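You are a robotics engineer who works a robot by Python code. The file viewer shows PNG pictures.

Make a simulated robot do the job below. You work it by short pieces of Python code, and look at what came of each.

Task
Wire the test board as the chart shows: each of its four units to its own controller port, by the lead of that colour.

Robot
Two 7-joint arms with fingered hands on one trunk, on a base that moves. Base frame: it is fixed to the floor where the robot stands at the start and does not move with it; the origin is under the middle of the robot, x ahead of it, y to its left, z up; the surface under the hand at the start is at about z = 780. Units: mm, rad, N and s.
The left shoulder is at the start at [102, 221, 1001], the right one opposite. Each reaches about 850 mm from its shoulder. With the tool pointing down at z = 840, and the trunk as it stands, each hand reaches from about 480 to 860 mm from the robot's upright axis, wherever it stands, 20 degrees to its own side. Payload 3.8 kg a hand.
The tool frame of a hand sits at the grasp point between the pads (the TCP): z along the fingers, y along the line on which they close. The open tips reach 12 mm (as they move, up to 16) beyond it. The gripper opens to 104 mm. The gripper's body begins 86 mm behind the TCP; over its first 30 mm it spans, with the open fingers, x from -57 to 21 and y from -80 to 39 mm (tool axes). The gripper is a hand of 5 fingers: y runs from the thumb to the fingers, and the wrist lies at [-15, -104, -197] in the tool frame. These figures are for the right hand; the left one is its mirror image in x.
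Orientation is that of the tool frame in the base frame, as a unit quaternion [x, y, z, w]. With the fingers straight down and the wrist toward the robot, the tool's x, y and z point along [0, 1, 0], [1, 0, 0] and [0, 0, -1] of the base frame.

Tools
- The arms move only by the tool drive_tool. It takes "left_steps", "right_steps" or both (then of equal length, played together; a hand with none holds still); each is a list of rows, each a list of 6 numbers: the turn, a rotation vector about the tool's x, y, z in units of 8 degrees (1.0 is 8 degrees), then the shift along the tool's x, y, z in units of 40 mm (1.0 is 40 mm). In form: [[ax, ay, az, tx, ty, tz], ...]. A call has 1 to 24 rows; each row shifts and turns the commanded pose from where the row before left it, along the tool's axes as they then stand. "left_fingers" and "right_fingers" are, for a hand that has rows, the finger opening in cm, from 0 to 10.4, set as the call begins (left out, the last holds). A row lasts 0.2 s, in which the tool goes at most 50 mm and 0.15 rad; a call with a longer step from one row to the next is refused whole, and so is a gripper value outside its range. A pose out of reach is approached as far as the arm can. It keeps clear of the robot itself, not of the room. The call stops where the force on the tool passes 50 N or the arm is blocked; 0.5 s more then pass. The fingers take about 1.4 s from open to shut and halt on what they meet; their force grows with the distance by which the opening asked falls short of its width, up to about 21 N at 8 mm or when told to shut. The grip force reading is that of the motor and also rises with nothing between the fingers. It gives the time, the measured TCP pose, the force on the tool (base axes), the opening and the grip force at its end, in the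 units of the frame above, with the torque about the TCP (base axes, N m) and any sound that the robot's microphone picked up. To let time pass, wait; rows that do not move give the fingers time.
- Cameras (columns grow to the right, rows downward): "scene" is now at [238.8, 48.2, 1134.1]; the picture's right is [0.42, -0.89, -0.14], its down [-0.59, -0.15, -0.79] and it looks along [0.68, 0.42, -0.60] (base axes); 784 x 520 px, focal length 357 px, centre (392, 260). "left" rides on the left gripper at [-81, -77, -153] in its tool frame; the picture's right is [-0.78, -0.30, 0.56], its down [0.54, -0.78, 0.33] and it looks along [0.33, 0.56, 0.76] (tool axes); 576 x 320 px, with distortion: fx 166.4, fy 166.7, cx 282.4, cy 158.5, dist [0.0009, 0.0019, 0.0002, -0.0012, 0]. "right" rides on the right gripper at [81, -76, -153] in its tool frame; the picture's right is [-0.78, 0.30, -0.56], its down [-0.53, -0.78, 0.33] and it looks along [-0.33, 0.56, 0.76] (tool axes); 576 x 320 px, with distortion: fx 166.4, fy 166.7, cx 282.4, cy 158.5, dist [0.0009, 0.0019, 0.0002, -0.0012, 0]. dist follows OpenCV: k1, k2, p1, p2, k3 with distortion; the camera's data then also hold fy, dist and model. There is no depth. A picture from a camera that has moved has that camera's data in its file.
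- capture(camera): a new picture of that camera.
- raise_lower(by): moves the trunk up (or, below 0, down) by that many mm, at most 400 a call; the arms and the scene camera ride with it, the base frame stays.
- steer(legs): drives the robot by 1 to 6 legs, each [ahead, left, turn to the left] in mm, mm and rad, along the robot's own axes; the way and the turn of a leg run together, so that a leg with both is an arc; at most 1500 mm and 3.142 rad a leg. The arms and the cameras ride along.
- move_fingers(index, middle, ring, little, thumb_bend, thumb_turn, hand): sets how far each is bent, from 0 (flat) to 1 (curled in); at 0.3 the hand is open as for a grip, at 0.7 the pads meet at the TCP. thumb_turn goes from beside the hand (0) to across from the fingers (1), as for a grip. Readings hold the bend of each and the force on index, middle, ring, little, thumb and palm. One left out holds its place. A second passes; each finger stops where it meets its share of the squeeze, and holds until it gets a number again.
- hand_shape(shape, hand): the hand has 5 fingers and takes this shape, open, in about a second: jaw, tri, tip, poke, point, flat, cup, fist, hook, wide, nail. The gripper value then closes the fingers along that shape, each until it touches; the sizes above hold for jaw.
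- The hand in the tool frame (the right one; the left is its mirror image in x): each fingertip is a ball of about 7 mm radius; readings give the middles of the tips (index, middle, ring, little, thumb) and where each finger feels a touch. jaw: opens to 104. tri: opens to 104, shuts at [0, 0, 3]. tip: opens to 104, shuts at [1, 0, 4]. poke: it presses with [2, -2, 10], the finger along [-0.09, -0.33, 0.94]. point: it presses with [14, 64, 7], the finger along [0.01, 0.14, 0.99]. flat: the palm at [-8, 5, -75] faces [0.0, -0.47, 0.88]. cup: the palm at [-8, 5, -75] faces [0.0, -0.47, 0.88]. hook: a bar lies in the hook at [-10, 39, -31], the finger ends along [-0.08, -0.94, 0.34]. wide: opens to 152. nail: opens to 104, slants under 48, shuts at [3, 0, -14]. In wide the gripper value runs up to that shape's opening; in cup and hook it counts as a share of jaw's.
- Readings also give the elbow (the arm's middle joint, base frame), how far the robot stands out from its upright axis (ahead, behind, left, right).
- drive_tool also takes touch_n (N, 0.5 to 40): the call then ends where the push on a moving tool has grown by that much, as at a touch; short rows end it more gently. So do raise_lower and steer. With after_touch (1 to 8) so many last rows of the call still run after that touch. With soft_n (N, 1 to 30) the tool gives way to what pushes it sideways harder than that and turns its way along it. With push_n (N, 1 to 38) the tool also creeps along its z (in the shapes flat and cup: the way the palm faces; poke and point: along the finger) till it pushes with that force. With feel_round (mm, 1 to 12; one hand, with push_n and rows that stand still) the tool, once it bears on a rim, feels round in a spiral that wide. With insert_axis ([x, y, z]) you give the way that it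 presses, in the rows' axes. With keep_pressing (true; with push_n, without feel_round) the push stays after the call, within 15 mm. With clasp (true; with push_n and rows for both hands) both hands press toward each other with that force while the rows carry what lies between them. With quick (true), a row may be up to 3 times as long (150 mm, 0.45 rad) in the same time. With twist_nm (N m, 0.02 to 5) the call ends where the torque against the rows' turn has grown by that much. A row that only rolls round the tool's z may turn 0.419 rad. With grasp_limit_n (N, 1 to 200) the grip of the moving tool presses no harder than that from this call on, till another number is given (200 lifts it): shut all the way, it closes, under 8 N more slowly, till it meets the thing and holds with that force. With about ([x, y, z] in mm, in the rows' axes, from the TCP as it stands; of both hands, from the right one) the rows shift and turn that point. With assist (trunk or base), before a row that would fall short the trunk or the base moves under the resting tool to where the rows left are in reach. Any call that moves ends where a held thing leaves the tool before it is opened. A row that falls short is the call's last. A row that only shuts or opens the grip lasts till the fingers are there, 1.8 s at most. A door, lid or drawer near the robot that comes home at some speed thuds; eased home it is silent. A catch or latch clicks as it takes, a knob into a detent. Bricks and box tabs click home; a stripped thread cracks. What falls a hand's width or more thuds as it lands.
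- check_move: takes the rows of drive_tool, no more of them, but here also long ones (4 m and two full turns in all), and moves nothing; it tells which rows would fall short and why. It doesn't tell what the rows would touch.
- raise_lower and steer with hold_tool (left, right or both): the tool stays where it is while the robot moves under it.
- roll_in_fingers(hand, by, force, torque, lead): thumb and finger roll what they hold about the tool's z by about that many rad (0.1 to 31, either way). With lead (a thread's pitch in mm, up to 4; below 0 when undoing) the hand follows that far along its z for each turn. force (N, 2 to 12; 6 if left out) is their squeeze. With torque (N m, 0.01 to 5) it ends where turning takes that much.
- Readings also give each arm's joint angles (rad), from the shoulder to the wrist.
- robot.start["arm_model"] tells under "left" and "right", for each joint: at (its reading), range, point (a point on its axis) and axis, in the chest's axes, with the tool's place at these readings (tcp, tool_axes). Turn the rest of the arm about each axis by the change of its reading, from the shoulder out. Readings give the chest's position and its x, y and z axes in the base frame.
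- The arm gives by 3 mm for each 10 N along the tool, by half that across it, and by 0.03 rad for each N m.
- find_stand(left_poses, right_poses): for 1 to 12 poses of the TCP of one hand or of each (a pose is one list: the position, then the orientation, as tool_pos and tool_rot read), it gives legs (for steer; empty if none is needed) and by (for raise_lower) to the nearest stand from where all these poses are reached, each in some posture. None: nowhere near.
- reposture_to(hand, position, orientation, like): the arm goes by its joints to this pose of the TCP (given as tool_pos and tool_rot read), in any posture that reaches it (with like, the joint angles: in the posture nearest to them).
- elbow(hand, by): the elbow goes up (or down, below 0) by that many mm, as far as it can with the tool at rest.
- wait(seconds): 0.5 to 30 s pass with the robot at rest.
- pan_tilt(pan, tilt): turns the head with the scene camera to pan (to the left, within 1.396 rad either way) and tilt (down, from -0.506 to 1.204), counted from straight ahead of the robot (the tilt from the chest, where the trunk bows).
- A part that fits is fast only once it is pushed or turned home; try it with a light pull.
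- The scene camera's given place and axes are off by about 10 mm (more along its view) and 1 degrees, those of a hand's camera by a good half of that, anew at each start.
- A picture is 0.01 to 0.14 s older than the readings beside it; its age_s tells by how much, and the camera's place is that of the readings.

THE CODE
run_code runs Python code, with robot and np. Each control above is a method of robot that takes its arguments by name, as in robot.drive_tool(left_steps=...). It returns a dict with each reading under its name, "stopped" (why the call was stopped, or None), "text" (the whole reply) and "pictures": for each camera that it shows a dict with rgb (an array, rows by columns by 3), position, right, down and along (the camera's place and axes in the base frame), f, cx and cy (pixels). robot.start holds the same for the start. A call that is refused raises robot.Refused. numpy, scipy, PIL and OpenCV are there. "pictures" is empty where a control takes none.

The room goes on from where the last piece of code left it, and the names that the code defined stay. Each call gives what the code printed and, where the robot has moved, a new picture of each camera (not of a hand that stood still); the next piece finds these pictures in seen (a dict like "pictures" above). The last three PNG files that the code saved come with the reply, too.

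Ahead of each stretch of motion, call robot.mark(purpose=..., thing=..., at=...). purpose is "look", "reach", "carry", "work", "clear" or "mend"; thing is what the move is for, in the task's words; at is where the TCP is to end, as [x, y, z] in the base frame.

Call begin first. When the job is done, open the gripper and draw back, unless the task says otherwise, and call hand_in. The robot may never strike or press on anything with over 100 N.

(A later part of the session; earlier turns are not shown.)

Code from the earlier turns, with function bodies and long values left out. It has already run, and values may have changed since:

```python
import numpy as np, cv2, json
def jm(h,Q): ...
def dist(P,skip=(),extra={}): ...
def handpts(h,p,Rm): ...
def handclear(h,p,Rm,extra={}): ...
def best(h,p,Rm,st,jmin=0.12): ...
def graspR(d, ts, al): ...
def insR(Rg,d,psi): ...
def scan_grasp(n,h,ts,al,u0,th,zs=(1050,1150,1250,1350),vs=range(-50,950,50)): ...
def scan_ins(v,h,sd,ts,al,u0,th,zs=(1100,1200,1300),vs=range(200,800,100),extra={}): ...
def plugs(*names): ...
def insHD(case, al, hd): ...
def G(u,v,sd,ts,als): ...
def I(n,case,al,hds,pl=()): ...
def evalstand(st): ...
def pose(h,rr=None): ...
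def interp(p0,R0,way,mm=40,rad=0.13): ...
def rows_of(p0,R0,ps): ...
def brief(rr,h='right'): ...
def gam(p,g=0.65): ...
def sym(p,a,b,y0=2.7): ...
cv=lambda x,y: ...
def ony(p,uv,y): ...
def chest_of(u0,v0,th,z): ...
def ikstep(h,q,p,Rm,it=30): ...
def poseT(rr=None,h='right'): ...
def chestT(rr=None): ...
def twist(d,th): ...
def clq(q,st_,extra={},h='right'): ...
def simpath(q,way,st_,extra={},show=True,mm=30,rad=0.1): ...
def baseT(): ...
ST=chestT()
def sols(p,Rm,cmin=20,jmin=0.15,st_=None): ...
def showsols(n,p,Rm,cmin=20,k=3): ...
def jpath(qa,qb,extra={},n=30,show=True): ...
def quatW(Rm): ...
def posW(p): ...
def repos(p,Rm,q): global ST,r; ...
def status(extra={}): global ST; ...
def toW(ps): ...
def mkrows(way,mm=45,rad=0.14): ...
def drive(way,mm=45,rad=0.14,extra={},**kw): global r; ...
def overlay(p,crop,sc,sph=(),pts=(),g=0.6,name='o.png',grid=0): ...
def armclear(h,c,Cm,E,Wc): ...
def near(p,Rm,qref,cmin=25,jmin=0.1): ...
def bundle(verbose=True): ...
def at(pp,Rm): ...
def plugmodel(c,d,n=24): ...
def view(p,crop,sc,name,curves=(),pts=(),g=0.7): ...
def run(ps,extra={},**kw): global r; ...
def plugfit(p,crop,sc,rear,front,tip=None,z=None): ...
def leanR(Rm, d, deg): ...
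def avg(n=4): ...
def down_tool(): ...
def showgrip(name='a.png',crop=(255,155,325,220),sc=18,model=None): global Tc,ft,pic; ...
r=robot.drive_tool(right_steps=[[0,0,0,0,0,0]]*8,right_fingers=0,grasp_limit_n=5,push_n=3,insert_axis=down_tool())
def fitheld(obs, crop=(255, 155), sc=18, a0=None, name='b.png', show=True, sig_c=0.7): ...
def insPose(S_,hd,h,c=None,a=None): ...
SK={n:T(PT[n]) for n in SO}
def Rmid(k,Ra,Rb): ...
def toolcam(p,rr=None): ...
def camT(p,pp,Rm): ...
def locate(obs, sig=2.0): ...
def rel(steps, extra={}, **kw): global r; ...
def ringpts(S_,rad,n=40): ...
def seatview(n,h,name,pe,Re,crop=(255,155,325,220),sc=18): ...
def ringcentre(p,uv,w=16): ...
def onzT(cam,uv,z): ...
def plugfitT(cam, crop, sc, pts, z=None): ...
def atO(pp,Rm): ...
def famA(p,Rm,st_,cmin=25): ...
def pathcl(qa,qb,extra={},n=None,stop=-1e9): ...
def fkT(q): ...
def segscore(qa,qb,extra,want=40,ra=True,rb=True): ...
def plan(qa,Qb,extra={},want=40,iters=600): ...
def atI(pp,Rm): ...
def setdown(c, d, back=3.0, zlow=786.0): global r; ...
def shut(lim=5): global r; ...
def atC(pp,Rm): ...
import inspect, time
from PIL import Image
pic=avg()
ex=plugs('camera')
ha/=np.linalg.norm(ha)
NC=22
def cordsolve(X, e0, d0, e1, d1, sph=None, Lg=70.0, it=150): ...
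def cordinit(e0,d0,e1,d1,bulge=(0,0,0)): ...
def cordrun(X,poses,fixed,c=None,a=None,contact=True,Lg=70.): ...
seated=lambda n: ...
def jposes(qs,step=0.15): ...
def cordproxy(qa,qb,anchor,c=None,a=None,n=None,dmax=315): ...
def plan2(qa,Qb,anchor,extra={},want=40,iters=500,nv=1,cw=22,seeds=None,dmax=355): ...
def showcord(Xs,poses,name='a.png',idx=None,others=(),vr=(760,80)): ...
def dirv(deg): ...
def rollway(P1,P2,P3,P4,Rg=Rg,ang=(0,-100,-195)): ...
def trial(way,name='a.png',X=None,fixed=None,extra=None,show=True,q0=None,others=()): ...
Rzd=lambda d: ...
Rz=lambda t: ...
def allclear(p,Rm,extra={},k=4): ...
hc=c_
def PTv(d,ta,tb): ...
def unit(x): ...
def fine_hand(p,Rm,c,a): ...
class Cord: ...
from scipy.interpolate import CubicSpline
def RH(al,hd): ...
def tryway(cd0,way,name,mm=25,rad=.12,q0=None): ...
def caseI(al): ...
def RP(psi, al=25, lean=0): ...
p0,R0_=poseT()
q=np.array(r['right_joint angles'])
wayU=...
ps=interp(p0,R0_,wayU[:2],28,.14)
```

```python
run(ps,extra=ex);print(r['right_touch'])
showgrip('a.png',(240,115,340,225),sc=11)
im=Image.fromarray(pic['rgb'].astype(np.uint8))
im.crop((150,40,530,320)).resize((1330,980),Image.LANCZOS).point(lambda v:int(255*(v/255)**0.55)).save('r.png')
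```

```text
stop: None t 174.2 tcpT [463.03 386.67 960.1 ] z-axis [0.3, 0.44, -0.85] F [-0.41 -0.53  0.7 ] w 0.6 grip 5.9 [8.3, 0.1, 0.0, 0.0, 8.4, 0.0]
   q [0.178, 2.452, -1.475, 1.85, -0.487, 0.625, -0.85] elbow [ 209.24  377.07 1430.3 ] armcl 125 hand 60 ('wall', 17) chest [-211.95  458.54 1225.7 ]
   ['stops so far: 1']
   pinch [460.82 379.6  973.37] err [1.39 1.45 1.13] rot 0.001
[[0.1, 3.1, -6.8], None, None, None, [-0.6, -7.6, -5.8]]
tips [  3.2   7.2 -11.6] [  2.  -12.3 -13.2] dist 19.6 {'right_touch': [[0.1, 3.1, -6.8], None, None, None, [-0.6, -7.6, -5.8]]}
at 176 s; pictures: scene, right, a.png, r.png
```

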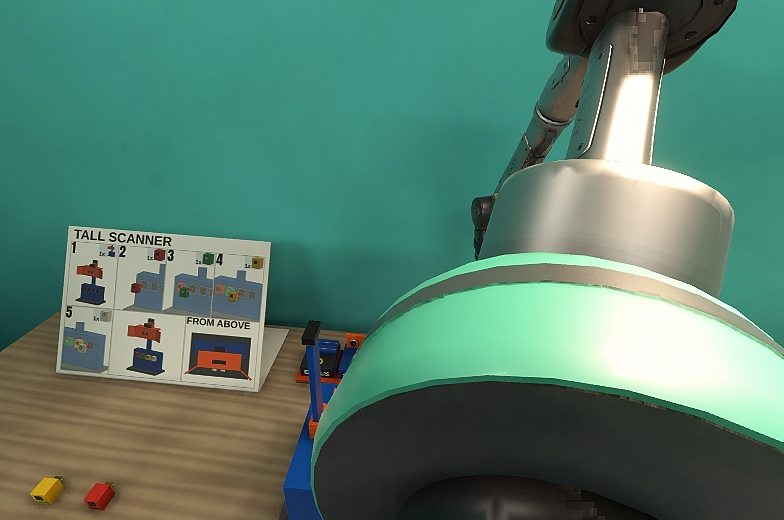

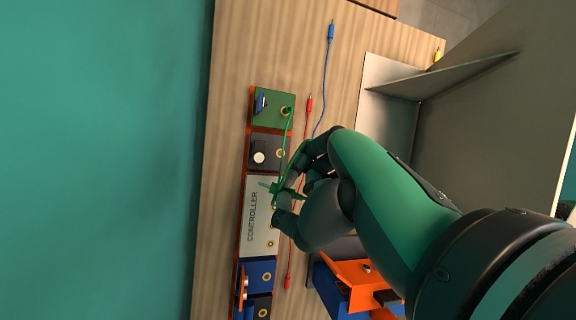

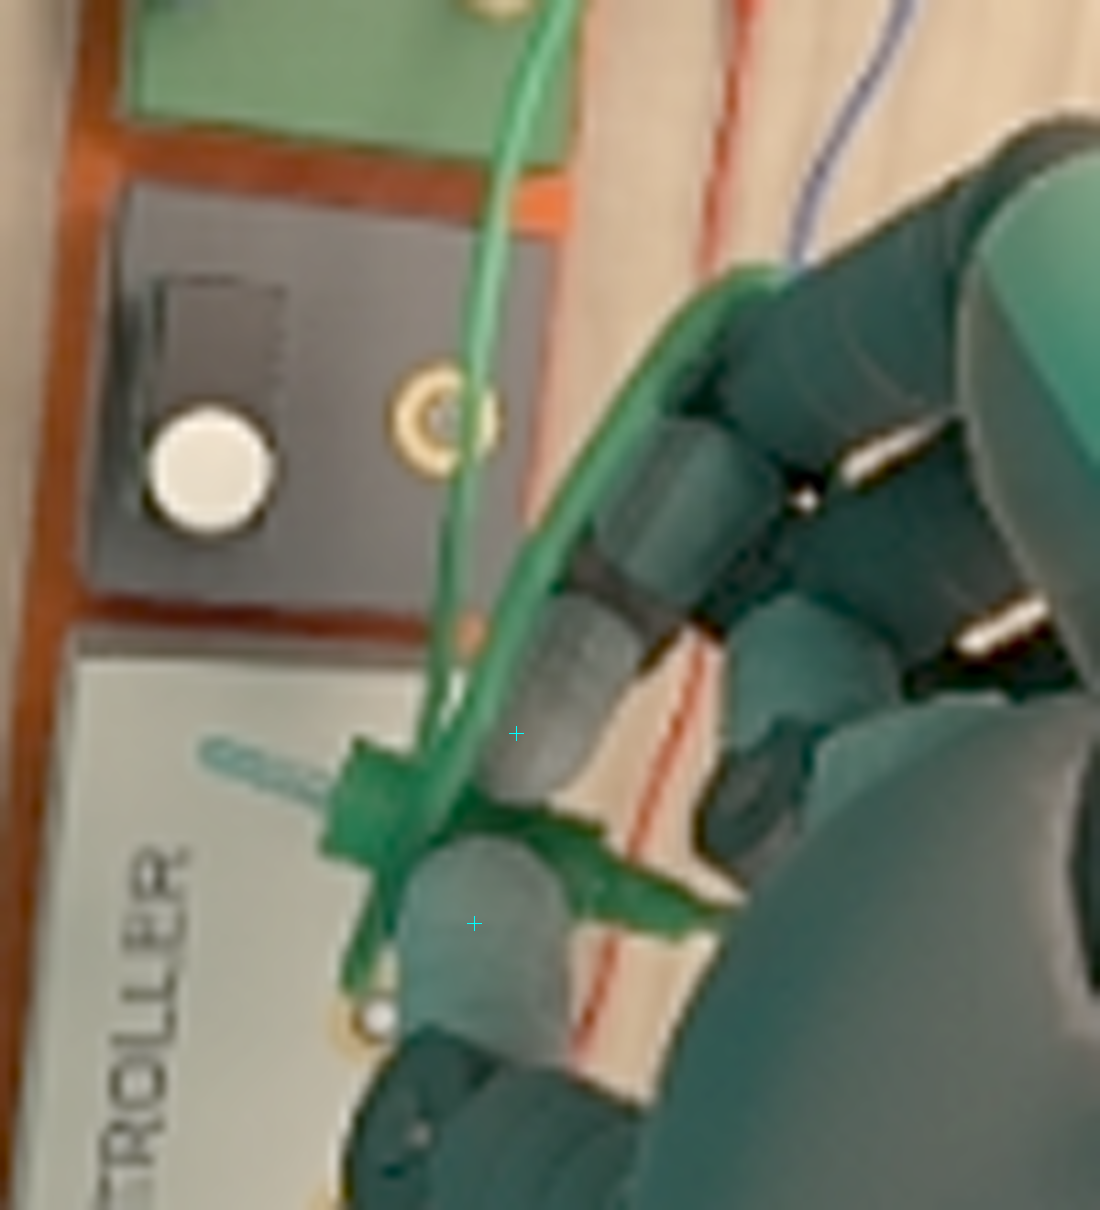

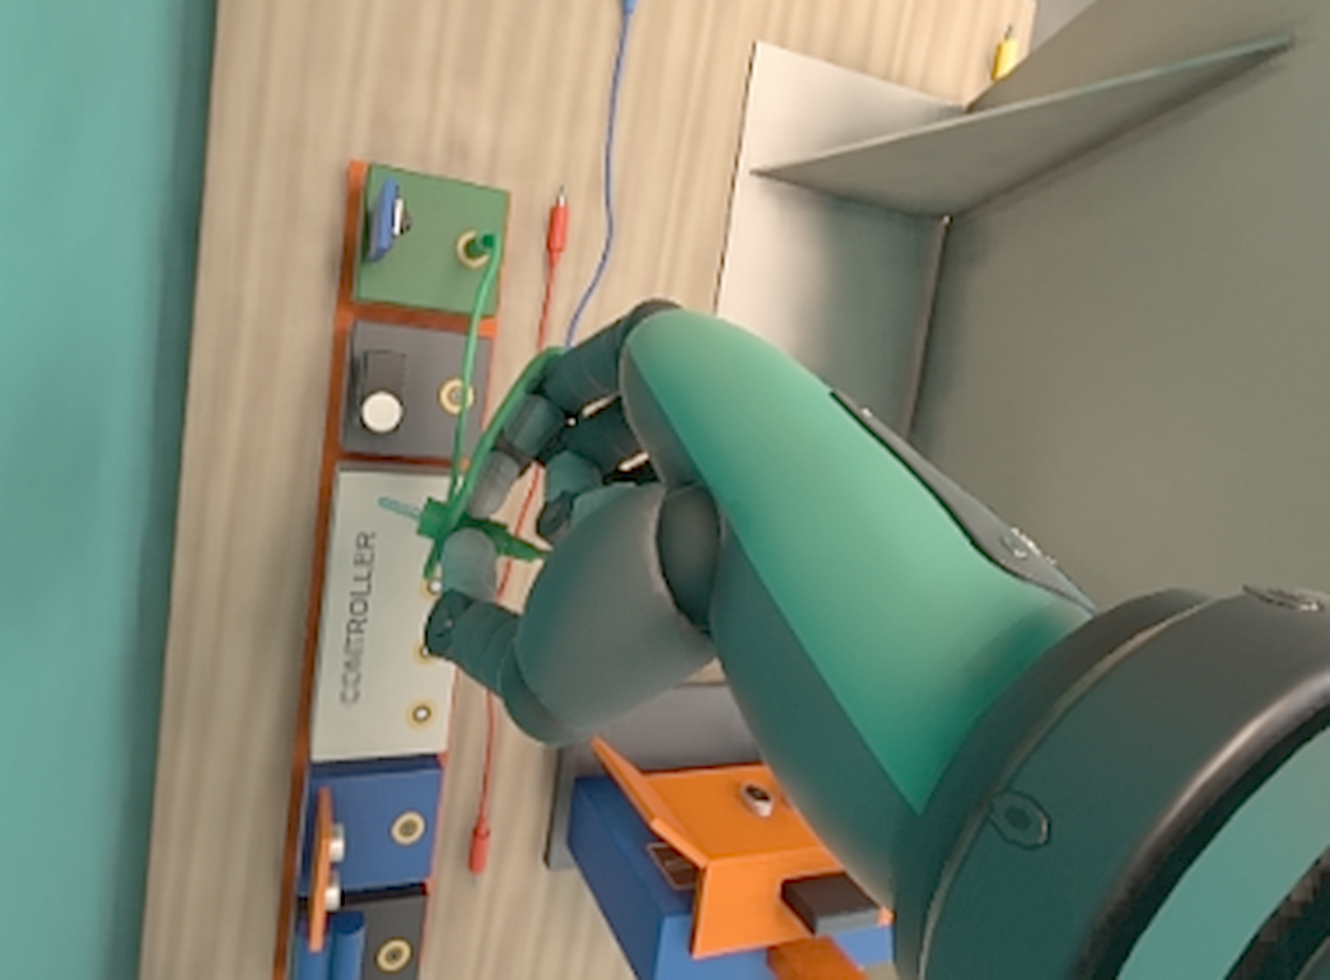

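```python
Sx=SK['camera']+[0,0,40];PIP=np.array([12,52,-36.]);BAR=np.array([14,-6,-8.])
def lens(w):
    p,Rm=w;a=p+Rm@PIP;b=p+Rm@BAR;u=Rm.T@(Sx-b)
    return 'PIP %.0f  via barrel %.0f  relief %.0f u %s'%(np.linalg.norm(a-Sx),np.linalg.norm(b-Sx)+np.linalg.norm(PIP-BAR),np.linalg.norm(p+Rm@(hc-22.5*ha)-Sx),(u/np.linalg.norm(u)).round(2))
print('143',lens((np.array([435.95,542.08,871.1]),fkT([1.211,2.108,-2.299,1.78,1.082,0.841,-1.018])[1])))
print('154',lens((np.array([439.3,485.9,950.]),fkT([0.005,2.292,-1.459,1.672,0.84,0.916,1.098])[1])))
p0,R0_=poseT();q=np.array(r['right_joint angles']);print('now',lens((p0,R0_)))
wayS=[atC([435,460,960],RP(-100,5,-25)),atC([430,490,965],RP(-120,-22,-20)),atC([425,520,970],RP(-90,-28,-30)),atC([420,560,965],RP(-30,-20,-55)),atC([420,560,965],RP(0,-5,-65))]
simpath(q,wayS,ST,ex)
for w in wayS: print(lens(w),allclear(*w,ex,2))
```

```text
143 PIP 299  via barrel 323  relief 265 u [ 0.21 -0.84 -0.5 ]
154 PIP 296  via barrel 299  relief 236 u [-0.33 -0.86  0.38]
now PIP 118  via barrel 226  relief 164 u [0.04 0.98 0.2 ]
   -> [438.59 461.95 948.5 ] q [-0.28, 2.44, -1.12, 1.72, 0.04, 0.87, 0.29] elbow [ 234.27  477.28 1412.58] arm 96 (end 96) hand 65 ('wall', 17) err 0.0
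   -> [434.97 495.92 955.55] q [0.17, 2.39, -1.36, 1.83, 0.25, 0.76, 0.08] elbow [ 223.01  380.77 1416.97] arm 99 (end 118) hand 74 ('wingB', 1) err 0.0
   -> [427.54 528.54 961.66] q [0.26, 2.38, -1.32, 1.86, 0.03, 0.76, -0.3] elbow [ 220.95  365.25 1413.37] arm 119 (end 125) hand 67 ('wingB', 1) err 0.0
   -> [417.06 569.47 957.88] q [0.51, 2.31, -1.38, 1.9, -0.34, 0.65, -1.05] elbow [ 224.9   323.31 1384.48] arm 127 (end 137) hand 63 ('wingB', 1) err 0.0
   -> [415.45 569.28 958.5 ] q [0.75, 2.29, -1.54, 1.88, -0.4, 0.63, -1.44] elbow [ 220.6   286.81 1355.73] arm 134 (end 134) hand 64 ('wall', 17) err 0.0
PIP 225  via barrel 268  relief 236 u [0.82 0.09 0.57] [(89.9, 'wingB', 1), (96.1, 'wall', 20)]
PIP 263  via barrel 296  relief 264 u [ 0.93 -0.29  0.23] [(73.8, 'wingB', 1), (101.4, 'scanor', 1)]
PIP 258  via barrel 328  relief 291 u [ 0.97  0.2  -0.12] [(66.5, 'wingB', 1), (94.3, 'scanor', 1)]
PIP 251  via barrel 374  relief 309 u [ 0.29  0.74 -0.61] [(68.0, 'wingB', 7), (70.6, 'wall', 17)]
PIP 253  via barrel 378  relief 301 u [-0.05  0.71 -0.71] [(63.7, 'wall', 17), (65.6, 'wingB', 8)]
at 176 s; pictures: none, as the robot has not moved
```

```python
wayS=[atC([435,465,960],RP(-105,5,-25)),atC([430,497,966],RP(-122,-15,-20)),atC([428,530,970],RP(-112,-30,-25))]
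simpath(q,wayS,ST,ex)
for w in wayS: print(lens(w),allclear(*w,ex,2))
ps=interp(p0,R0_,wayS[:1],25,.13)+interp(*wayS[0],wayS[1:],10,.1);print(len(ps))
run(ps,extra=ex,touch_n=2.5);print(r['right_touch'],lens(poseT()))
showgrip('a.png',(240,115,340,225),sc=11)
```

```text
-> [438.74 466.63 948.5 ] q [-0.3, 2.44, -1.11, 1.71, 0.08, 0.88, 0.36] elbow [ 235.18  480.38 1410.97] arm 93 (end 93) hand 64 ('wall', 17) err 0.0
   -> [434.79 501.57 955.75] q [0.02, 2.41, -1.26, 1.8, 0.25, 0.79, 0.25] elbow [ 227.26  412.59 1420.3 ] arm 96 (end 110) hand 73 ('wingB', 1) err 0.0
   -> [432.86 537.56 961.75] q [0.26, 2.39, -1.32, 1.9, 0.2, 0.66, -0.08] elbow [ 219.23  365.87 1415.48] arm 117 (end 133) hand 65 ('wingB', 1) err 0.0
PIP 234  via barrel 272  relief 240 u [0.8  0.01 0.6 ] [(84.3, 'wingB', 1), (93.5, 'wall', 20)]
PIP 274  via barrel 302  relief 271 u [ 0.88 -0.32  0.35] [(73.2, 'wingB', 1), (99.1, 'scanor', 1)]
PIP 289  via barrel 335  relief 302 u [ 0.99 -0.16  0.  ] [(65.2, 'wingB', 1), (87.0, 'scanor', 1)]
19
stop: None t 186.5 tcpT [433.4 538.4 960.5] z-axis [0.53, 0.33, -0.78] F [-0.29 -0.45 -1.  ] w 0.6 grip 5.9 [8.2, 0.0, 0.1, 0.0, 8.6, 0.1]
   q [0.269, 2.391, -1.326, 1.904, 0.206, 0.651, -0.087] elbow [ 218.41  365.51 1417.6 ] armcl 135 hand 64 ('wingB', 1) chest [-211.78  458.92 1225.5 ]
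   ['stops so far: 1']
   pinch [425.79 531.17 971.49] err [ 0.54  0.84 -1.25] rot 0.008
[[-0.6, 3.2, -7.0], None, None, None, [-0.2, -7.8, -6.6]] PIP 289  via barrel 335  relief 302 u [ 0.99 -0.16 -0.01]
tips [  3.2   7.2 -11.6] [  2.  -12.3 -13.2] dist 19.6 {'right_touch': [[-0.6, 3.2, -7.0], None, None, None, [-0.2, -7.8, -6.6]]}
at 186 s; pictures: scene, right, a.png
```

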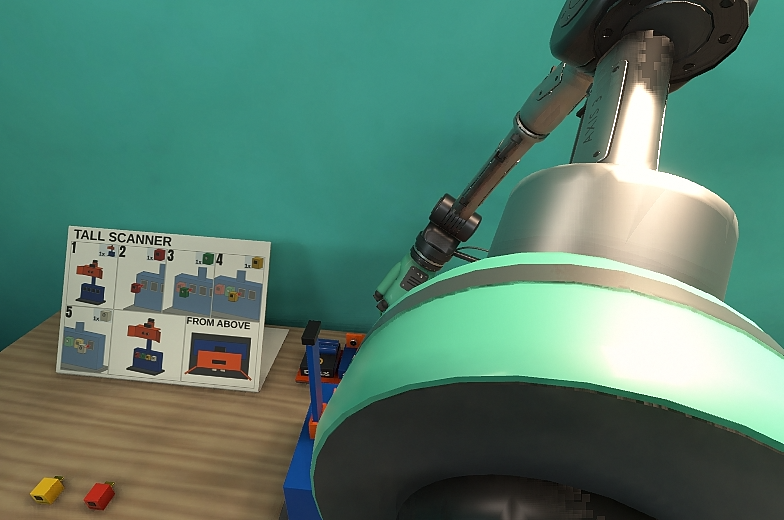

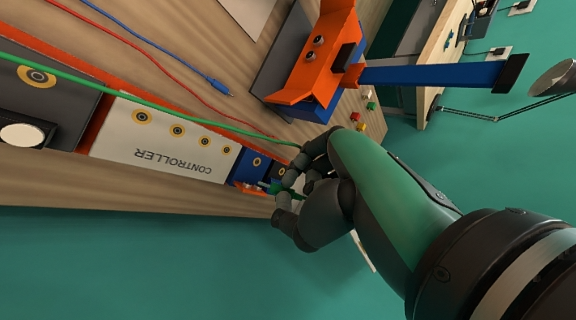

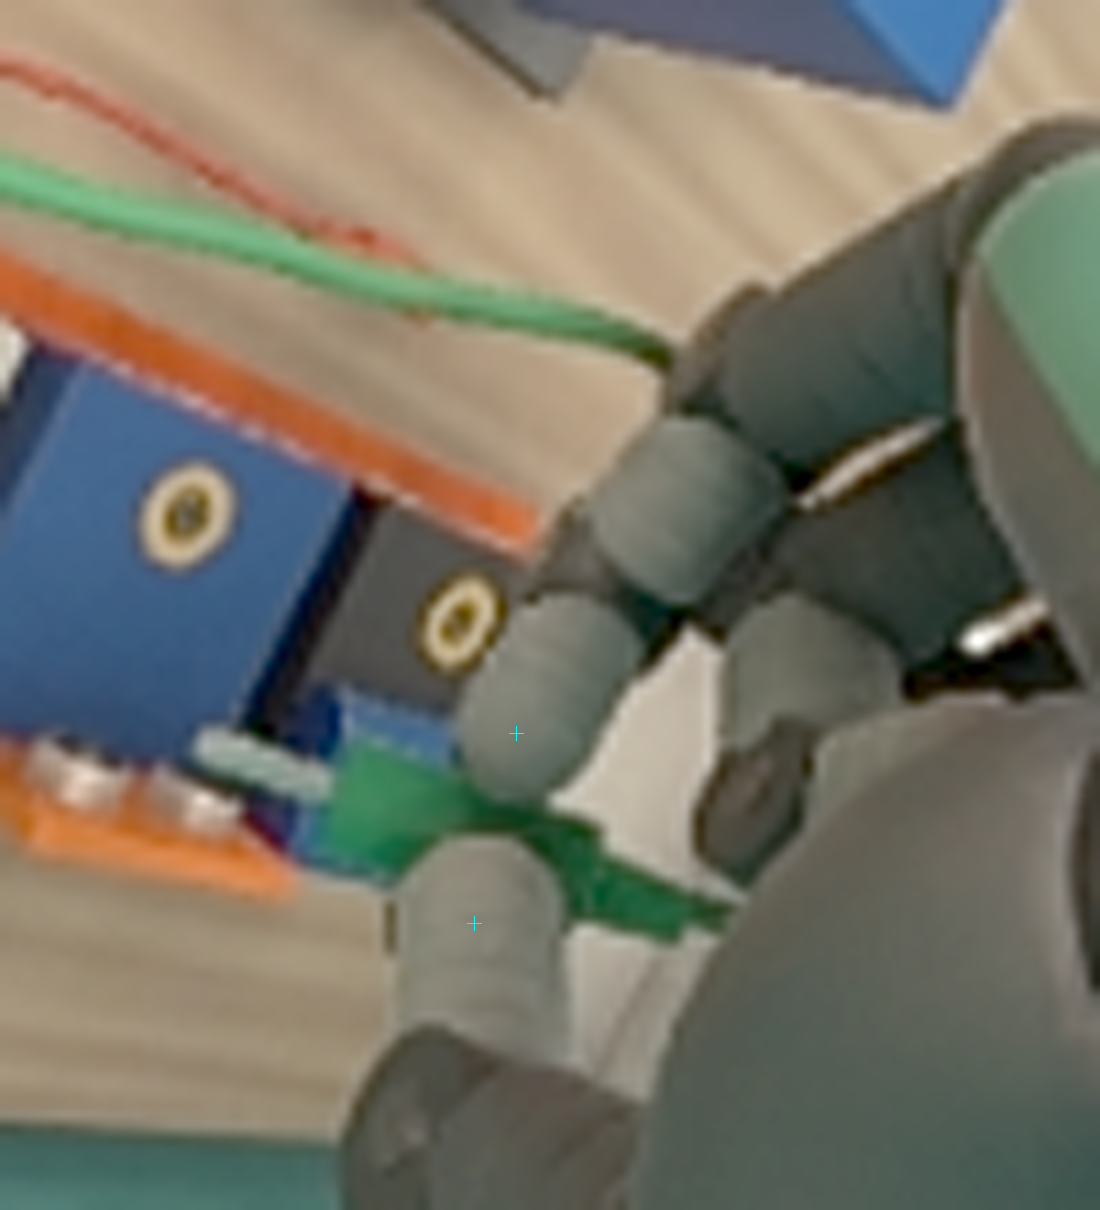

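```python
p0,R0_=poseT();q=np.array(r['right_joint angles'])
hc=np.array([2.5,-2.8,-8.5])
wayX=[atC([430,565,955],RP(-95,20,-25)),atC([430,578,950],RP(-140,30,-20)),atC([432,580,940],RP(-178,0,-5)),atC([434,562,920],RP(-168,-42,0)),insPose(SK['p1'],-148,35)]
simpath(q,wayX,ST,ex)
for w in wayX: print(lens(w),allclear(*w,ex,2))
ptsT=np.array([[-17,-1,-19],[-36,8,-22],[-36,30,-16],[-12,48,-14],[25,50,-16],[80,36,-14],[160,12,-10],[230,-15,-5]])
Pw=np.vstack([p0+ptsT@R0_.T,SK['camera']+[0,10,50],SK['camera']+[0,0,35]])[::-1]
sl=np.r_[0,np.cumsum(np.linalg.norm(np.diff(Pw,axis=0),axis=1))];print(sl[-1]);Xi=CubicSpline(sl,Pw)(np.linspace(0,sl[-1],NC+1))
cdN=Cord(Xi,seated('camera'),(p0,R0_),-4.0);cdN.run([(p0,R0_)]*2);print(cdN.tw,((cdN.X[::2]-p0)@R0_).round(0).tolist())
cdF=tryway(cdN,wayX,'a.png')
```

```text
-> [431.15 564.34 945.8 ] q [-0.66, 2.53, -0.72, 1.52, -0.02, 1.06, 0.7] elbow [ 229.76  566.5  1379.13] arm 95 (end 95) hand 58 ('wingB', 1) err 0.0
   -> [428.6  576.42 940.95] q [-0.89, 2.31, -0.66, 1.08, 0.32, 1.44, 1.3] elbow [ 271.93  552.88 1308.98] arm 11 (end 11) hand 11 ('wall', 20) err 0.0
   -> [434.43 582.13 931.29] q [-0.17, 2.32, -1.09, 1.72, 0.73, 0.69, 1.02] elbow [ 251.52  446.63 1393.27] arm 17 (end 100) hand 18 ('wall', 20) err 0.0
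   -> [440.8  566.31 915.36] q [1.36, 2.34, -1.96, 2.09, 0.73, -0.03, -0.26] elbow [ 192.75  217.77 1263.34] arm 79 (end 79) hand 30 ('rib2', 17) err 0.0
   -> [436.48 542.73 879.92] q [1.7, 2.45, -2.35, 1.84, 0.43, 0.51, -0.61] elbow [ 160.36  194.56 1189.25] arm 23 (end 23) hand 15 ('wingB', 2) err 0.0
PIP 322  via barrel 364  relief 331 u [0.77 0.06 0.64] [(57.6, 'wingB', 1), (78.4, 'scanor', 1)]
PIP 373  via barrel 379  relief 333 u [ 0.24 -0.6   0.76] [(11.0, 'wall', 20), (79.1, 'fsonar', 8)]
PIP 380  via barrel 380  relief 324 u [-0.01 -0.94  0.34] [(84.9, 'fsonar', 0), (99.6, 'wall', 20)]
PIP 349  via barrel 355  relief 305 u [ 0.25 -0.97  0.01] [(30.2, 'rib2', 17), (67.7, 'wingB', 2)]
PIP 303  via barrel 325  relief 268 u [ 0.21 -0.87 -0.45] [(15.5, 'wingB', 2), (52.4, 'scanor', 2)]
396.92969962683344
-3.1530316784066215 [[283.0, -47.0, -5.0], [256.0, -43.0, -24.0], [225.0, -27.0, -29.0], [196.0, -8.0, -27.0], [167.0, 10.0, -24.0], [136.0, 26.0, -20.0], [105.0, 40.0, -18.0], [72.0, 51.0, -17.0], [37.0, 55.0, -18.0], [4.0, 49.0, -22.0], [-22.0, 27.0, -26.0], [-18.0, -2.0, -18.0]]
   -> [431.15 564.34 945.8 ] q [-0.66, 2.53, -0.72, 1.52, -0.02, 1.06, 0.7] elbow [ 229.76  566.5  1379.13] arm 95 (end 95) hand 58 ('wingB', 1) err 0.0
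   -> [428.6  576.42 940.95] q [-0.89, 2.31, -0.66, 1.08, 0.32, 1.44, 1.3] elbow [ 271.93  552.88 1308.98] arm 11 (end 11) hand 11 ('wall', 20) err 0.0
   -> [434.43 582.13 931.29] q [-0.17, 2.32, -1.09, 1.72, 0.73, 0.69, 1.02] elbow [ 251.52  446.63 1393.27] arm 17 (end 100) hand 18 ('wall', 20) err 0.0
   -> [440.8  566.31 915.36] q [1.36, 2.34, -1.96, 2.09, 0.73, -0.03, -0.26] elbow [ 192.75  217.77 1263.34] arm 79 (end 79) hand 30 ('rib2', 17) err 0.0
   -> [436.48 542.73 879.92] q [1.7, 2.45, -2.35, 1.84, 0.43, 0.51, -0.61] elbow [ 160.36  194.56 1189.25] arm 23 (end 23) hand 15 ('wingB', 2) err 0.0
[3, 3, 4, 5, 4, 4, 8, 13, 21, 30, 36, 38, 40, 42, 44, 44, 45, 45, 46, 46, 47, 48, 47, 47, 46, 45, 44, 44, 43, 43, 43, 42, 39, 35, 35, 34] tw -8.2
[[74.0, -232.0, -122.0], [52.0, -190.0, -125.0], [54.0, -147.0, -97.0], [54.0, -115.0, -56.0], [39.0, -89.0, -14.0], [8.0, -64.0, 18.0], [-33.0, -34.0, 20.0], [-34.0, -5.0, -14.0]]
at 186 s; pictures: a.png
```

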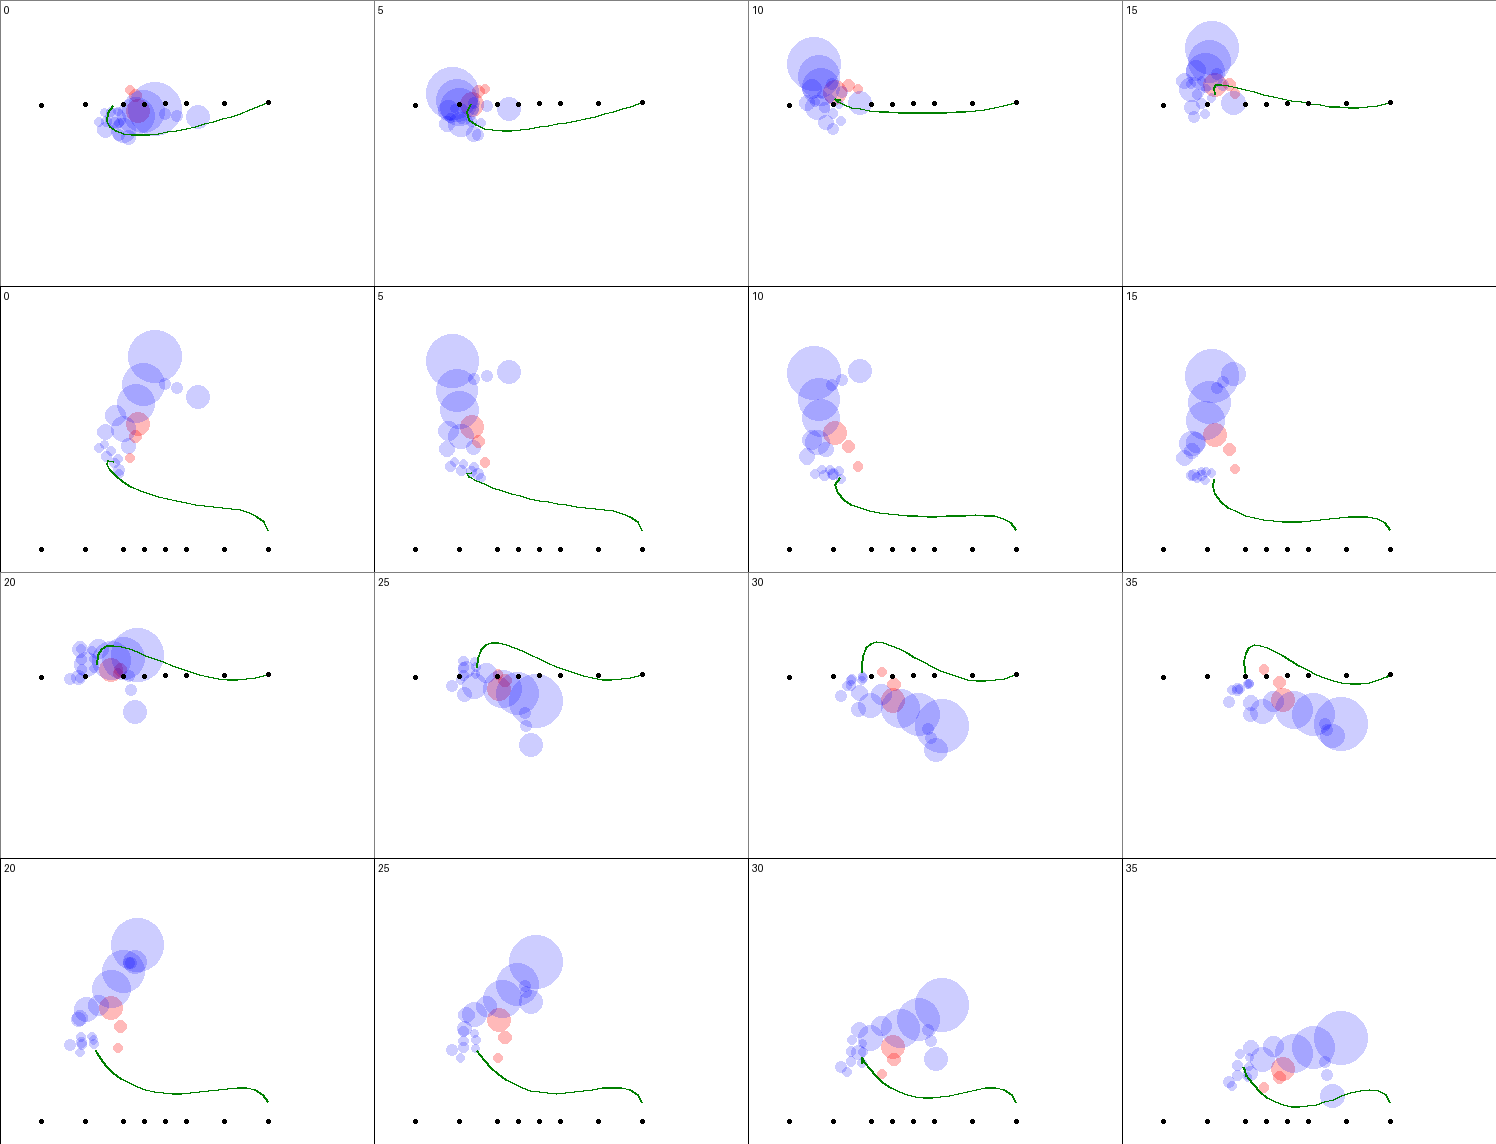

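```python
wayX=[atC([408,556,950],RP(-100,18,-22)),atC([398,568,948],RP(-138,20,-12)),atC([420,566,938],RP(-160,-12,-14)),atC([432,548,912],RP(-148,-45,-8)),insPose(SK['p1'],-144,35)]
simpath(q,wayX,ST,ex)
for w in wayX: print(lens(w),allclear(*w,ex,2))
ps=interp(p0,R0_,wayX[:3],14,.1);print(len(ps));print(robot.check_move(right_steps=rows_of(p0,R0_,ps))['text'])
```

```text
-> [408.67 555.63 940.74] q [-0.62, 2.54, -0.76, 1.59, 0.07, 1.05, 0.67] elbow [ 228.39  560.98 1385.07] arm 102 (end 102) hand 46 ('wingB', 1) err 0.0
   -> [396.98 568.3  938.77] q [-0.62, 2.35, -0.81, 1.4, 0.36, 1.25, 1.03] elbow [ 260.65  527.11 1357.01] arm 51 (end 51) hand 48 ('wingB', 1) err 0.0
   -> [423.67 568.22 929.76] q [-0.13, 2.4, -1.07, 1.87, 0.62, 0.52, 0.71] elbow [ 235.9   447.24 1413.29] arm 61 (end 135) hand 61 ('wingB', 0) err 0.0
   -> [437.44 553.97 907.41] q [0.95, 2.25, -1.81, 1.98, 0.63, 0.32, -0.31] elbow [ 220.6   263.24 1320.36] arm 102 (end 102) hand 47 ('wingB', 1) err 0.0
   -> [435.98 543.13 879.92] q [1.53, 2.31, -2.35, 1.79, 0.65, 0.65, -0.75] elbow [ 193.36  214.69 1221.6 ] arm 51 (end 51) hand 18 ('wingB', 2) err 0.0
PIP 322  via barrel 355  relief 322 u [ 0.75 -0.11  0.66] [(45.8, 'wingB', 1), (61.7, 'scanor', 1)]
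PIP 365  via barrel 369  relief 326 u [ 0.34 -0.71  0.61] [(51.4, 'wall', 20), (59.4, 'wingB', 0)]
PIP 360  via barrel 363  relief 318 u [ 0.35 -0.84  0.41] [(75.1, 'wingB', 0), (87.5, 'scanbody', 1)]
PIP 320  via barrel 337  relief 293 u [ 0.55 -0.82 -0.16] [(46.6, 'wingB', 1), (70.1, 'scanor', 2)]
PIP 300  via barrel 325  relief 268 u [ 0.24 -0.83 -0.5 ] [(18.3, 'wingB', 2), (52.9, 'board', 3)]
22
every row is in reach
right fingertips at the last pose, as now bent (base frame): [[721.0, 630.0, 940.0], [722.0, 633.0, 990.0], [734.0, 642.0, 999.0], [742.0, 648.0, 1007.0], [732.0, 614.0, 946.0]]
at 186 s; pictures: scene
```

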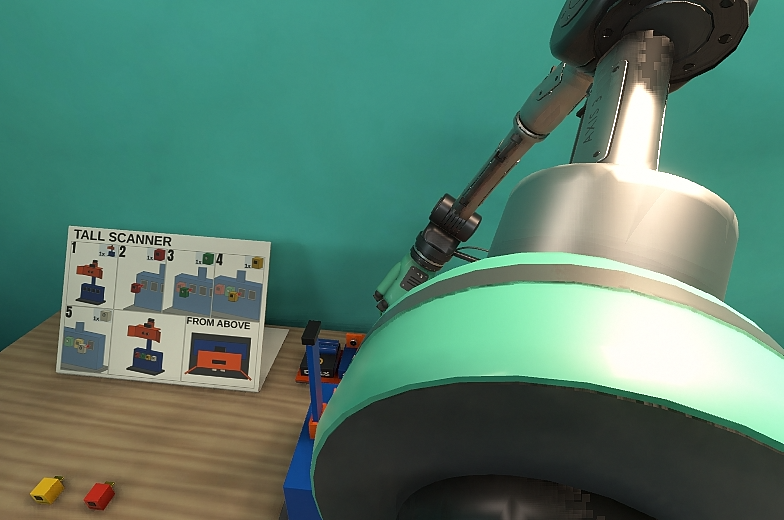

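```python
ps=interp(p0,R0_,wayX[:2],14,.1)
run(ps,extra=ex,touch_n=2);print(r['right_touch'],lens(poseT()))
showgrip('a.png',(220,115,340,245),sc=9)
```

```text
stop: None t 189.9 tcpT [396.01 567.76 940.8 ] z-axis [-0.12, -0.38, -0.92] F [-0.45 -0.22 -0.7 ] w 0.7 grip 5.5 [7.8, 0.0, 0.0, 0.0, 8.4, 0.0]
   q [-0.374, 2.196, -0.759, 1.403, 0.03, 1.213, 1.246] elbow [ 272.43  472.17 1354.9 ] armcl 51 hand 51 ('wall', 20) chest [-211.6   458.78 1225.7 ]
   ['stops so far: 1']
   pinch [396.64 571.52 955.51] err [-0.97 -0.53  2.03] rot 0.004
[[0.1, 3.6, -6.3], None, None, None, [0.0, -8.1, -5.9]] PIP 365  via barrel 370  relief 326 u [ 0.33 -0.71  0.62]
tips [  3.2   7.2 -11.6] [  2.  -12.3 -13.2] dist 19.6 {'right_touch': [[0.1, 3.6, -6.3], None, None, None, [0.0, -8.1, -5.9]]}
at 190 s; pictures: scene, right, a.png
```

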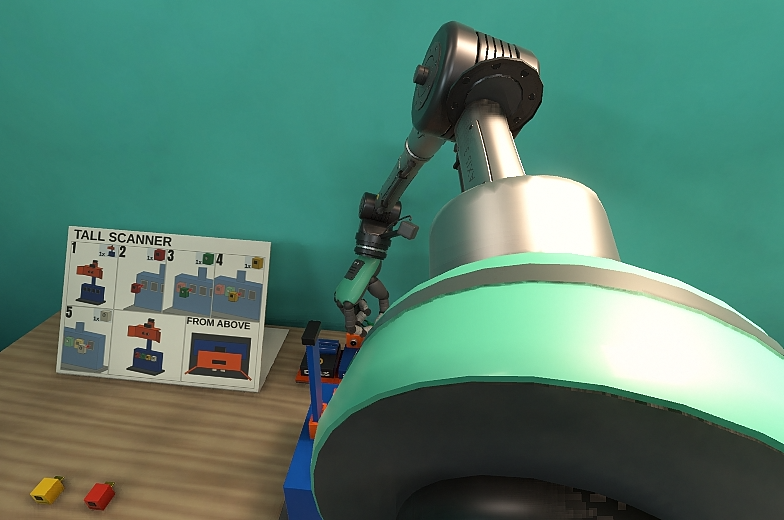

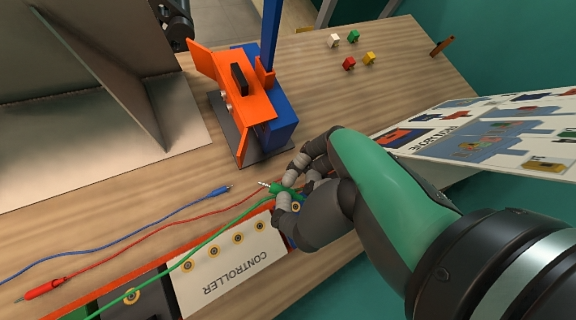

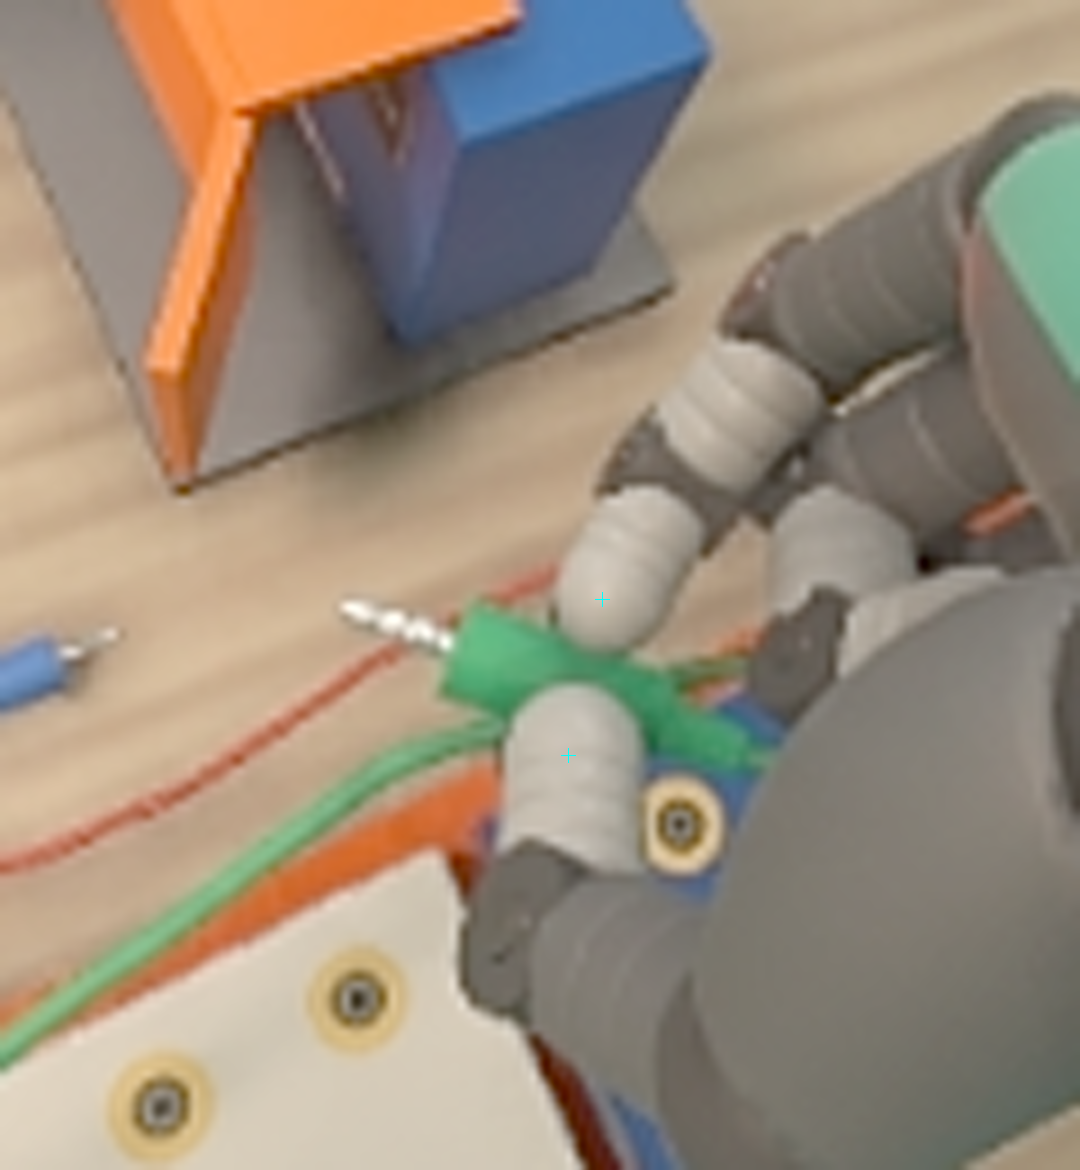

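```python
c_,a_=fitheld({25.5:(342,604),12.5:(452,646),-12.5:(662,712),-22.5:(745,748)},crop=(220,115),sc=9,a0=ha,show=False)
p0,R0_=poseT();q=np.array(r['right_joint angles'])
hc=c_
wayY=[atC([420,572,936],RP(-162,-5,-8)),atC([434,556,912],RP(-152,-42,-5)),insPose(SK['p1'],-144,32)]
simpath(q,wayY+[insPose(SK['p1'],-144,-13)],ST,ex)
for w in wayY: print(lens(w),allclear(*w,ex,2))
```

```text
centre [ 2.62 -2.05 -6.14] axis [0.892, -0.02, 0.451] alpha 26.8 tip [24.93 -2.56  5.13] +- [1.24 1.37 3.02] contact [ 0.05 -2.25 -6.1 ] cost 9.5
   -> [422.62 574.12 929.88] q [0.07, 2.26, -1.13, 1.76, 0.28, 0.63, 1.06] elbow [ 251.31  400.82 1387.97] arm 58 (end 108) hand 58 ('wall', 20) err 0.0
   -> [438.5  560.43 909.02] q [1.09, 2.27, -1.85, 1.98, 0.28, 0.25, 0.1] elbow [ 214.35  247.62 1301.95] arm 105 (end 105) hand 55 ('wingB', 1) err 0.0
   -> [434.73 541.29 877.99] q [1.77, 2.48, -2.34, 1.79, 0.17, 0.57, -0.41] elbow [ 153.14  192.6  1174.75] arm 20 (end 20) hand 18 ('wingB', 2) err 0.0
   -> [434.73 541.29 832.99] q [1.91, 2.46, -2.48, 1.66, 0.15, 0.6, -0.48] elbow [ 158.32  203.84 1142.94] arm -5 (end -5) hand 6 ('board', 3) err 0.0
PIP 368  via barrel 369  relief 321 u [ 0.26 -0.9   0.36] [(81.1, 'wingB', 0), (92.3, 'fsonar', 3)]
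PIP 331  via barrel 345  relief 300 u [ 0.49 -0.86 -0.12] [(55.1, 'wingB', 1), (62.3, 'rib2', 17)]
PIP 298  via barrel 323  relief 268 u [ 0.23 -0.83 -0.5 ] [(17.9, 'wingB', 2), (51.0, 'board', 3)]
at 190 s; pictures: none, as the robot has not moved
```

```python
for hd,h in((-146,45),):
    wH=insPose(SK['p1'],hd,h)
    for ref in([0.4,2.0,-1.8,1.85,1.4,1.1,-1.1],[-0.1,2.0,-1.5,1.85,1.7,1.3,-1.1]):
        qh=near(*wH,ref);pj=[fkT(q+(qh-q)*k/20) for k in range(1,21)];print(np.round(segscore(q,qh,ex)))
        for w in pj[3::4]: print('     ',w[0],lens(w),allclear(*w,ex,1))
        qq=simpath(q,pj,ST,ex,show=False);simpath(qq,[insPose(SK['p1'],hd,-13)],ST,ex)
for ps3,ps4,l3,l4 in((-150,-142,-5,0),(-150,-142,10,10),(-160,-145,10,15)):
    wayY=[atC([412,570,936],RP(ps3,-8,l3)),atC([432,552,912],RP(ps4,-42,l4)),insPose(SK['p1'],-144,32)]
    simpath(q,wayY+[insPose(SK['p1'],-144,-13)],ST,ex)
    for w in wayY: print(lens(w),allclear(*w,ex,2))
```

```text
pick [0.4, 1.98, -1.82, 1.85, 1.48, 1.15, -1.14] cl 81 [ 276.22  345.89 1304.67]
[608.  21.  29.   0. 121.]
      [382.8  575.15 930.22] PIP 362  via barrel 370  relief 329 u [ 0.52 -0.82  0.24] [(51.8, 'wingB', 0)]
      [383.   586.67 924.66] PIP 359  via barrel 376  relief 334 u [ 0.56 -0.81 -0.14] [(50.6, 'wingB', 0)]
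      [397.76 589.91 920.33] PIP 351  via barrel 376  relief 329 u [ 0.48 -0.78 -0.41] [(50.4, 'wingB', 0)]
      [419.33 575.32 910.84] PIP 332  via barrel 359  relief 308 u [ 0.35 -0.79 -0.5 ] [(40.3, 'wingB', 1)]
      [435.05 540.92 891.21] PIP 301  via barrel 323  relief 270 u [ 0.26 -0.85 -0.45] [(20.6, 'wingB', 2)]
   -> [434.92 541.13 832.99] q [0.9, 1.84, -2.25, 1.68, 1.41, 1.09, -1.17] elbow [ 280.03  326.83 1246.36] arm 75 (end 75) hand 6 ('board', 3) err 0.0
  pick [-0.05, 1.96, -1.51, 1.85, 1.62, 1.31, -1.14] cl 81 [ 289.05  391.8  1305.55]
[801.  21.  58.   0. 175.]
      [366.26 580.67 922.54] PIP 370  via barrel 377  relief 334 u [ 0.49 -0.85  0.2 ] [(44.0, 'wingB', 0)]
      [357.14 598.08 913.99] PIP 373  via barrel 391  relief 346 u [ 0.52 -0.83 -0.2 ] [(38.2, 'scanbody', 0)]
      [372.11 605.34 909.62] PIP 367  via barrel 394  relief 344 u [ 0.42 -0.79 -0.45] [(40.0, 'scanbody', 0)]
      [403.4  588.49 903.16] PIP 345  via barrel 373  relief 319 u [ 0.29 -0.8  -0.52] [(34.4, 'wingB', 1)]
      [435.06 540.96 891.21] PIP 301  via barrel 323  relief 270 u [ 0.26 -0.85 -0.45] [(20.6, 'wingB', 2)]
   -> [434.92 541.13 832.99] q [0.69, 1.8, -2.1, 1.68, 1.47, 1.15, -1.18] elbow [ 286.19  342.32 1248.69] arm 75 (end 75) hand 6 ('board', 3) err 0.0
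   -> [414.22 573.06 930.12] q [0.15, 2.23, -1.18, 1.74, 0.24, 0.72, 0.85] elbow [ 253.05  386.24 1380.67] arm 59 (end 105) hand 59 ('wall', 20) err 0.0
   -> [435.51 557.35 909.19] q [0.95, 2.21, -1.83, 1.84, 0.43, 0.58, -0.07] elbow [ 229.73  269.41 1312.22] arm 113 (end 131) hand 48 ('wingB', 1) err 0.0
   -> [434.73 541.29 877.99] q [1.59, 2.35, -2.36, 1.79, 0.56, 0.63, -0.7] elbow [ 184.59  208.11 1211.79] arm 44 (end 44) hand 18 ('wingB', 2) err 0.0
   -> [434.73 541.29 832.99] q [1.75, 2.3, -2.53, 1.66, 0.56, 0.67, -0.76] elbow [ 193.76  218.96 1179.09] arm 26 (end 26) hand 6 ('board', 3) err 0.0
PIP 360  via barrel 366  relief 322 u [ 0.44 -0.86  0.27] [(68.2, 'wingB', 0), (82.1, 'scanbody', 1)]
PIP 319  via barrel 340  relief 296 u [ 0.55 -0.79 -0.27] [(48.4, 'wingB', 1), (68.5, 'fsonar', 3)]
PIP 298  via barrel 323  relief 268 u [ 0.23 -0.83 -0.5 ] [(17.9, 'wingB', 2), (51.0, 'board', 3)]
   -> [413.48 574.33 930.72] q [0.27, 2.12, -1.33, 1.61, 0.43, 0.96, 0.67] elbow [ 264.97  365.68 1349.93] arm 54 (end 81) hand 54 ('wall', 20) err 0.0
   -> [435.23 557.71 909.59] q [0.76, 2.12, -1.82, 1.73, 0.73, 0.85, -0.21] elbow [ 249.81  299.67 1315.73] arm 91 (end 132) hand 55 ('wingB', 1) err 0.0
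   -> [434.73 541.29 877.99] q [1.19, 2.12, -2.28, 1.79, 1.06, 0.85, -1.0] elbow [ 236.13  259.65 1262.96] arm 75 (end 75) hand 18 ('wingB', 2) err 0.0
   -> [434.73 541.29 832.99] q [1.33, 1.98, -2.49, 1.66, 1.15, 0.93, -1.07] elbow [ 255.88  281.6  1231.27] arm 69 (end 69) hand 6 ('board', 3) err 0.0
PIP 357  via barrel 365  relief 320 u [ 0.4  -0.91  0.04] [(73.4, 'wingB', 0), (81.1, 'wall', 20)]
PIP 318  via barrel 341  relief 293 u [ 0.45 -0.81 -0.37] [(54.6, 'wingB', 1), (64.4, 'fsonar', 3)]
PIP 298  via barrel 323  relief 268 u [ 0.23 -0.83 -0.5 ] [(17.9, 'wingB', 2), (51.0, 'board', 3)]
   -> [414.21 574.01 930.72] q [0.35, 2.17, -1.4, 1.71, 0.52, 0.82, 0.69] elbow [ 255.73  352.01 1358.33] arm 54 (end 103) hand 55 ('wall', 20) err 0.0
   -> [435.41 557.69 909.81] q [0.87, 2.11, -1.91, 1.71, 0.76, 0.89, -0.19] elbow [ 247.54  289.2  1303.61] arm 110 (end 134) hand 59 ('wingB', 1) err 0.0
   -> [434.73 541.29 877.99] q [1.26, 2.15, -2.3, 1.79, 1.0, 0.81, -0.97] elbow [ 229.59  250.98 1257.24] arm 72 (end 72) hand 18 ('wingB', 2) err 0.0
   -> [434.73 541.29 832.99] q [1.41, 2.03, -2.52, 1.66, 1.08, 0.89, -1.05] elbow [ 248.01  270.33 1225.69] arm 65 (end 65) hand 6 ('board', 3) err 0.0
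PIP 362  via barrel 367  relief 317 u [ 0.24 -0.97  0.05] [(77.7, 'wingB', 0), (87.4, 'fsonar', 3)]
PIP 320  via barrel 342  relief 291 u [ 0.36 -0.84 -0.4 ] [(59.1, 'wingB', 1), (63.4, 'fsonar', 3)]
PIP 298  via barrel 323  relief 268 u [ 0.23 -0.83 -0.5 ] [(17.9, 'wingB', 2), (51.0, 'board', 3)]
at 190 s; pictures: none, as the robot has not moved
```

```python
wH=insPose(SK['p1'],-146,40);qh=near(*wH,[0.2,2.0,-1.7,1.85,1.5,1.2,-1.1])
w3=atC([402,574,940],RP(-152,0,18));q3=simpath(q,[w3],ST,ex)
pj=interp(p0,R0_,[w3],14,.12)+[fkT(q3+(qh-q3)*k/16) for k in range(1,16)]+[wH]
for w in pj[3::3]: print('     ',w[0],lens(w),allclear(*w,ex,1))
qq=simpath(q,pj,ST,ex,show=False);qq=simpath(qq,[insPose(SK['p1'],-146,-13)],ST,ex)
rows=np.array(rows_of(p0,R0_,pj));print(len(pj),np.linalg.norm(rows[:,:3],axis=1).max()*8/57.3)
if qq[2]>-2.45 and len(pj)<=24:
    robot.mark(purpose='carry',thing='green lead, second plug, to port 1',at=posW(insPose(SK['p1'],-146,-13)[0]))
    run(pj,extra=ex,touch_n=2.5);print(r['right_touch'])
```

```text
pick [0.26, 1.95, -1.73, 1.83, 1.53, 1.21, -1.15] cl 81 [ 282.46  360.84 1301.17]
   -> [402.51 578.63 934.79] q [0.2, 2.04, -1.31, 1.49, 0.49, 1.17, 0.74] elbow [ 276.69  376.1  1330.81] arm 50 (end 61) hand 50 ('wall', 20) err 0.0
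      [400.34 575.01 936.79] PIP 366  via barrel 370  relief 325 u [ 0.37 -0.91  0.2 ] [(54.4, 'wall', 20)]
      [399.78 582.54 931.34] PIP 363  via barrel 374  relief 326 u [ 0.35 -0.93 -0.11] [(68.3, 'wall', 20)]
      [396.95 591.48 922.47] PIP 361  via barrel 380  relief 330 u [ 0.37 -0.88 -0.31] [(63.2, 'wingB', 0)]
      [401.57 593.91 914.65] PIP 356  via barrel 380  relief 328 u [ 0.33 -0.83 -0.45] [(56.9, 'wingB', 0)]
      [411.69 587.16 906.47] PIP 345  via barrel 372  relief 317 u [ 0.27 -0.81 -0.51] [(47.2, 'wingB', 1)]
      [424.12 569.57 897.02] PIP 327  via barrel 353  relief 298 u [ 0.24 -0.83 -0.51] [(31.5, 'wingB', 2)]
      [434.92 541.13 885.99] PIP 301  via barrel 323  relief 269 u [ 0.25 -0.85 -0.46] [(18.2, 'wingB', 2)]
   -> [434.92 541.13 832.99] q [0.75, 1.81, -2.14, 1.68, 1.46, 1.14, -1.17] elbow [ 284.65  338.21 1248.18] arm 75 (end 75) hand 6 ('board', 3) err 0.0
22 0.11364206497692032
stop: None t 195.9 tcpT [434.25 541.7  885.1 ] z-axis [0.75, 0.5, -0.42] F [ 0.12 -0.94 -0.7 ] w 0.5 grip 5.3 [7.8, 0.1, 0.0, 0.1, 8.1, 0.1]
   q [0.686, 1.997, -2.005, 1.836, 1.395, 1.054, -1.134] elbow [ 265.11  319.56 1293.7 ] armcl 79 hand 17 ('wingB', 2) chest [-211.97  458.96 1225.8 ]
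   ['stops so far: 1']
   pinch [422.5  533.03 889.31] err [-0.67  0.56 -0.89] rot 0.010
[[0.0, 3.3, -7.9], None, None, None, [0.6, -8.2, -5.4]]
at 196 s; pictures: scene, right
```

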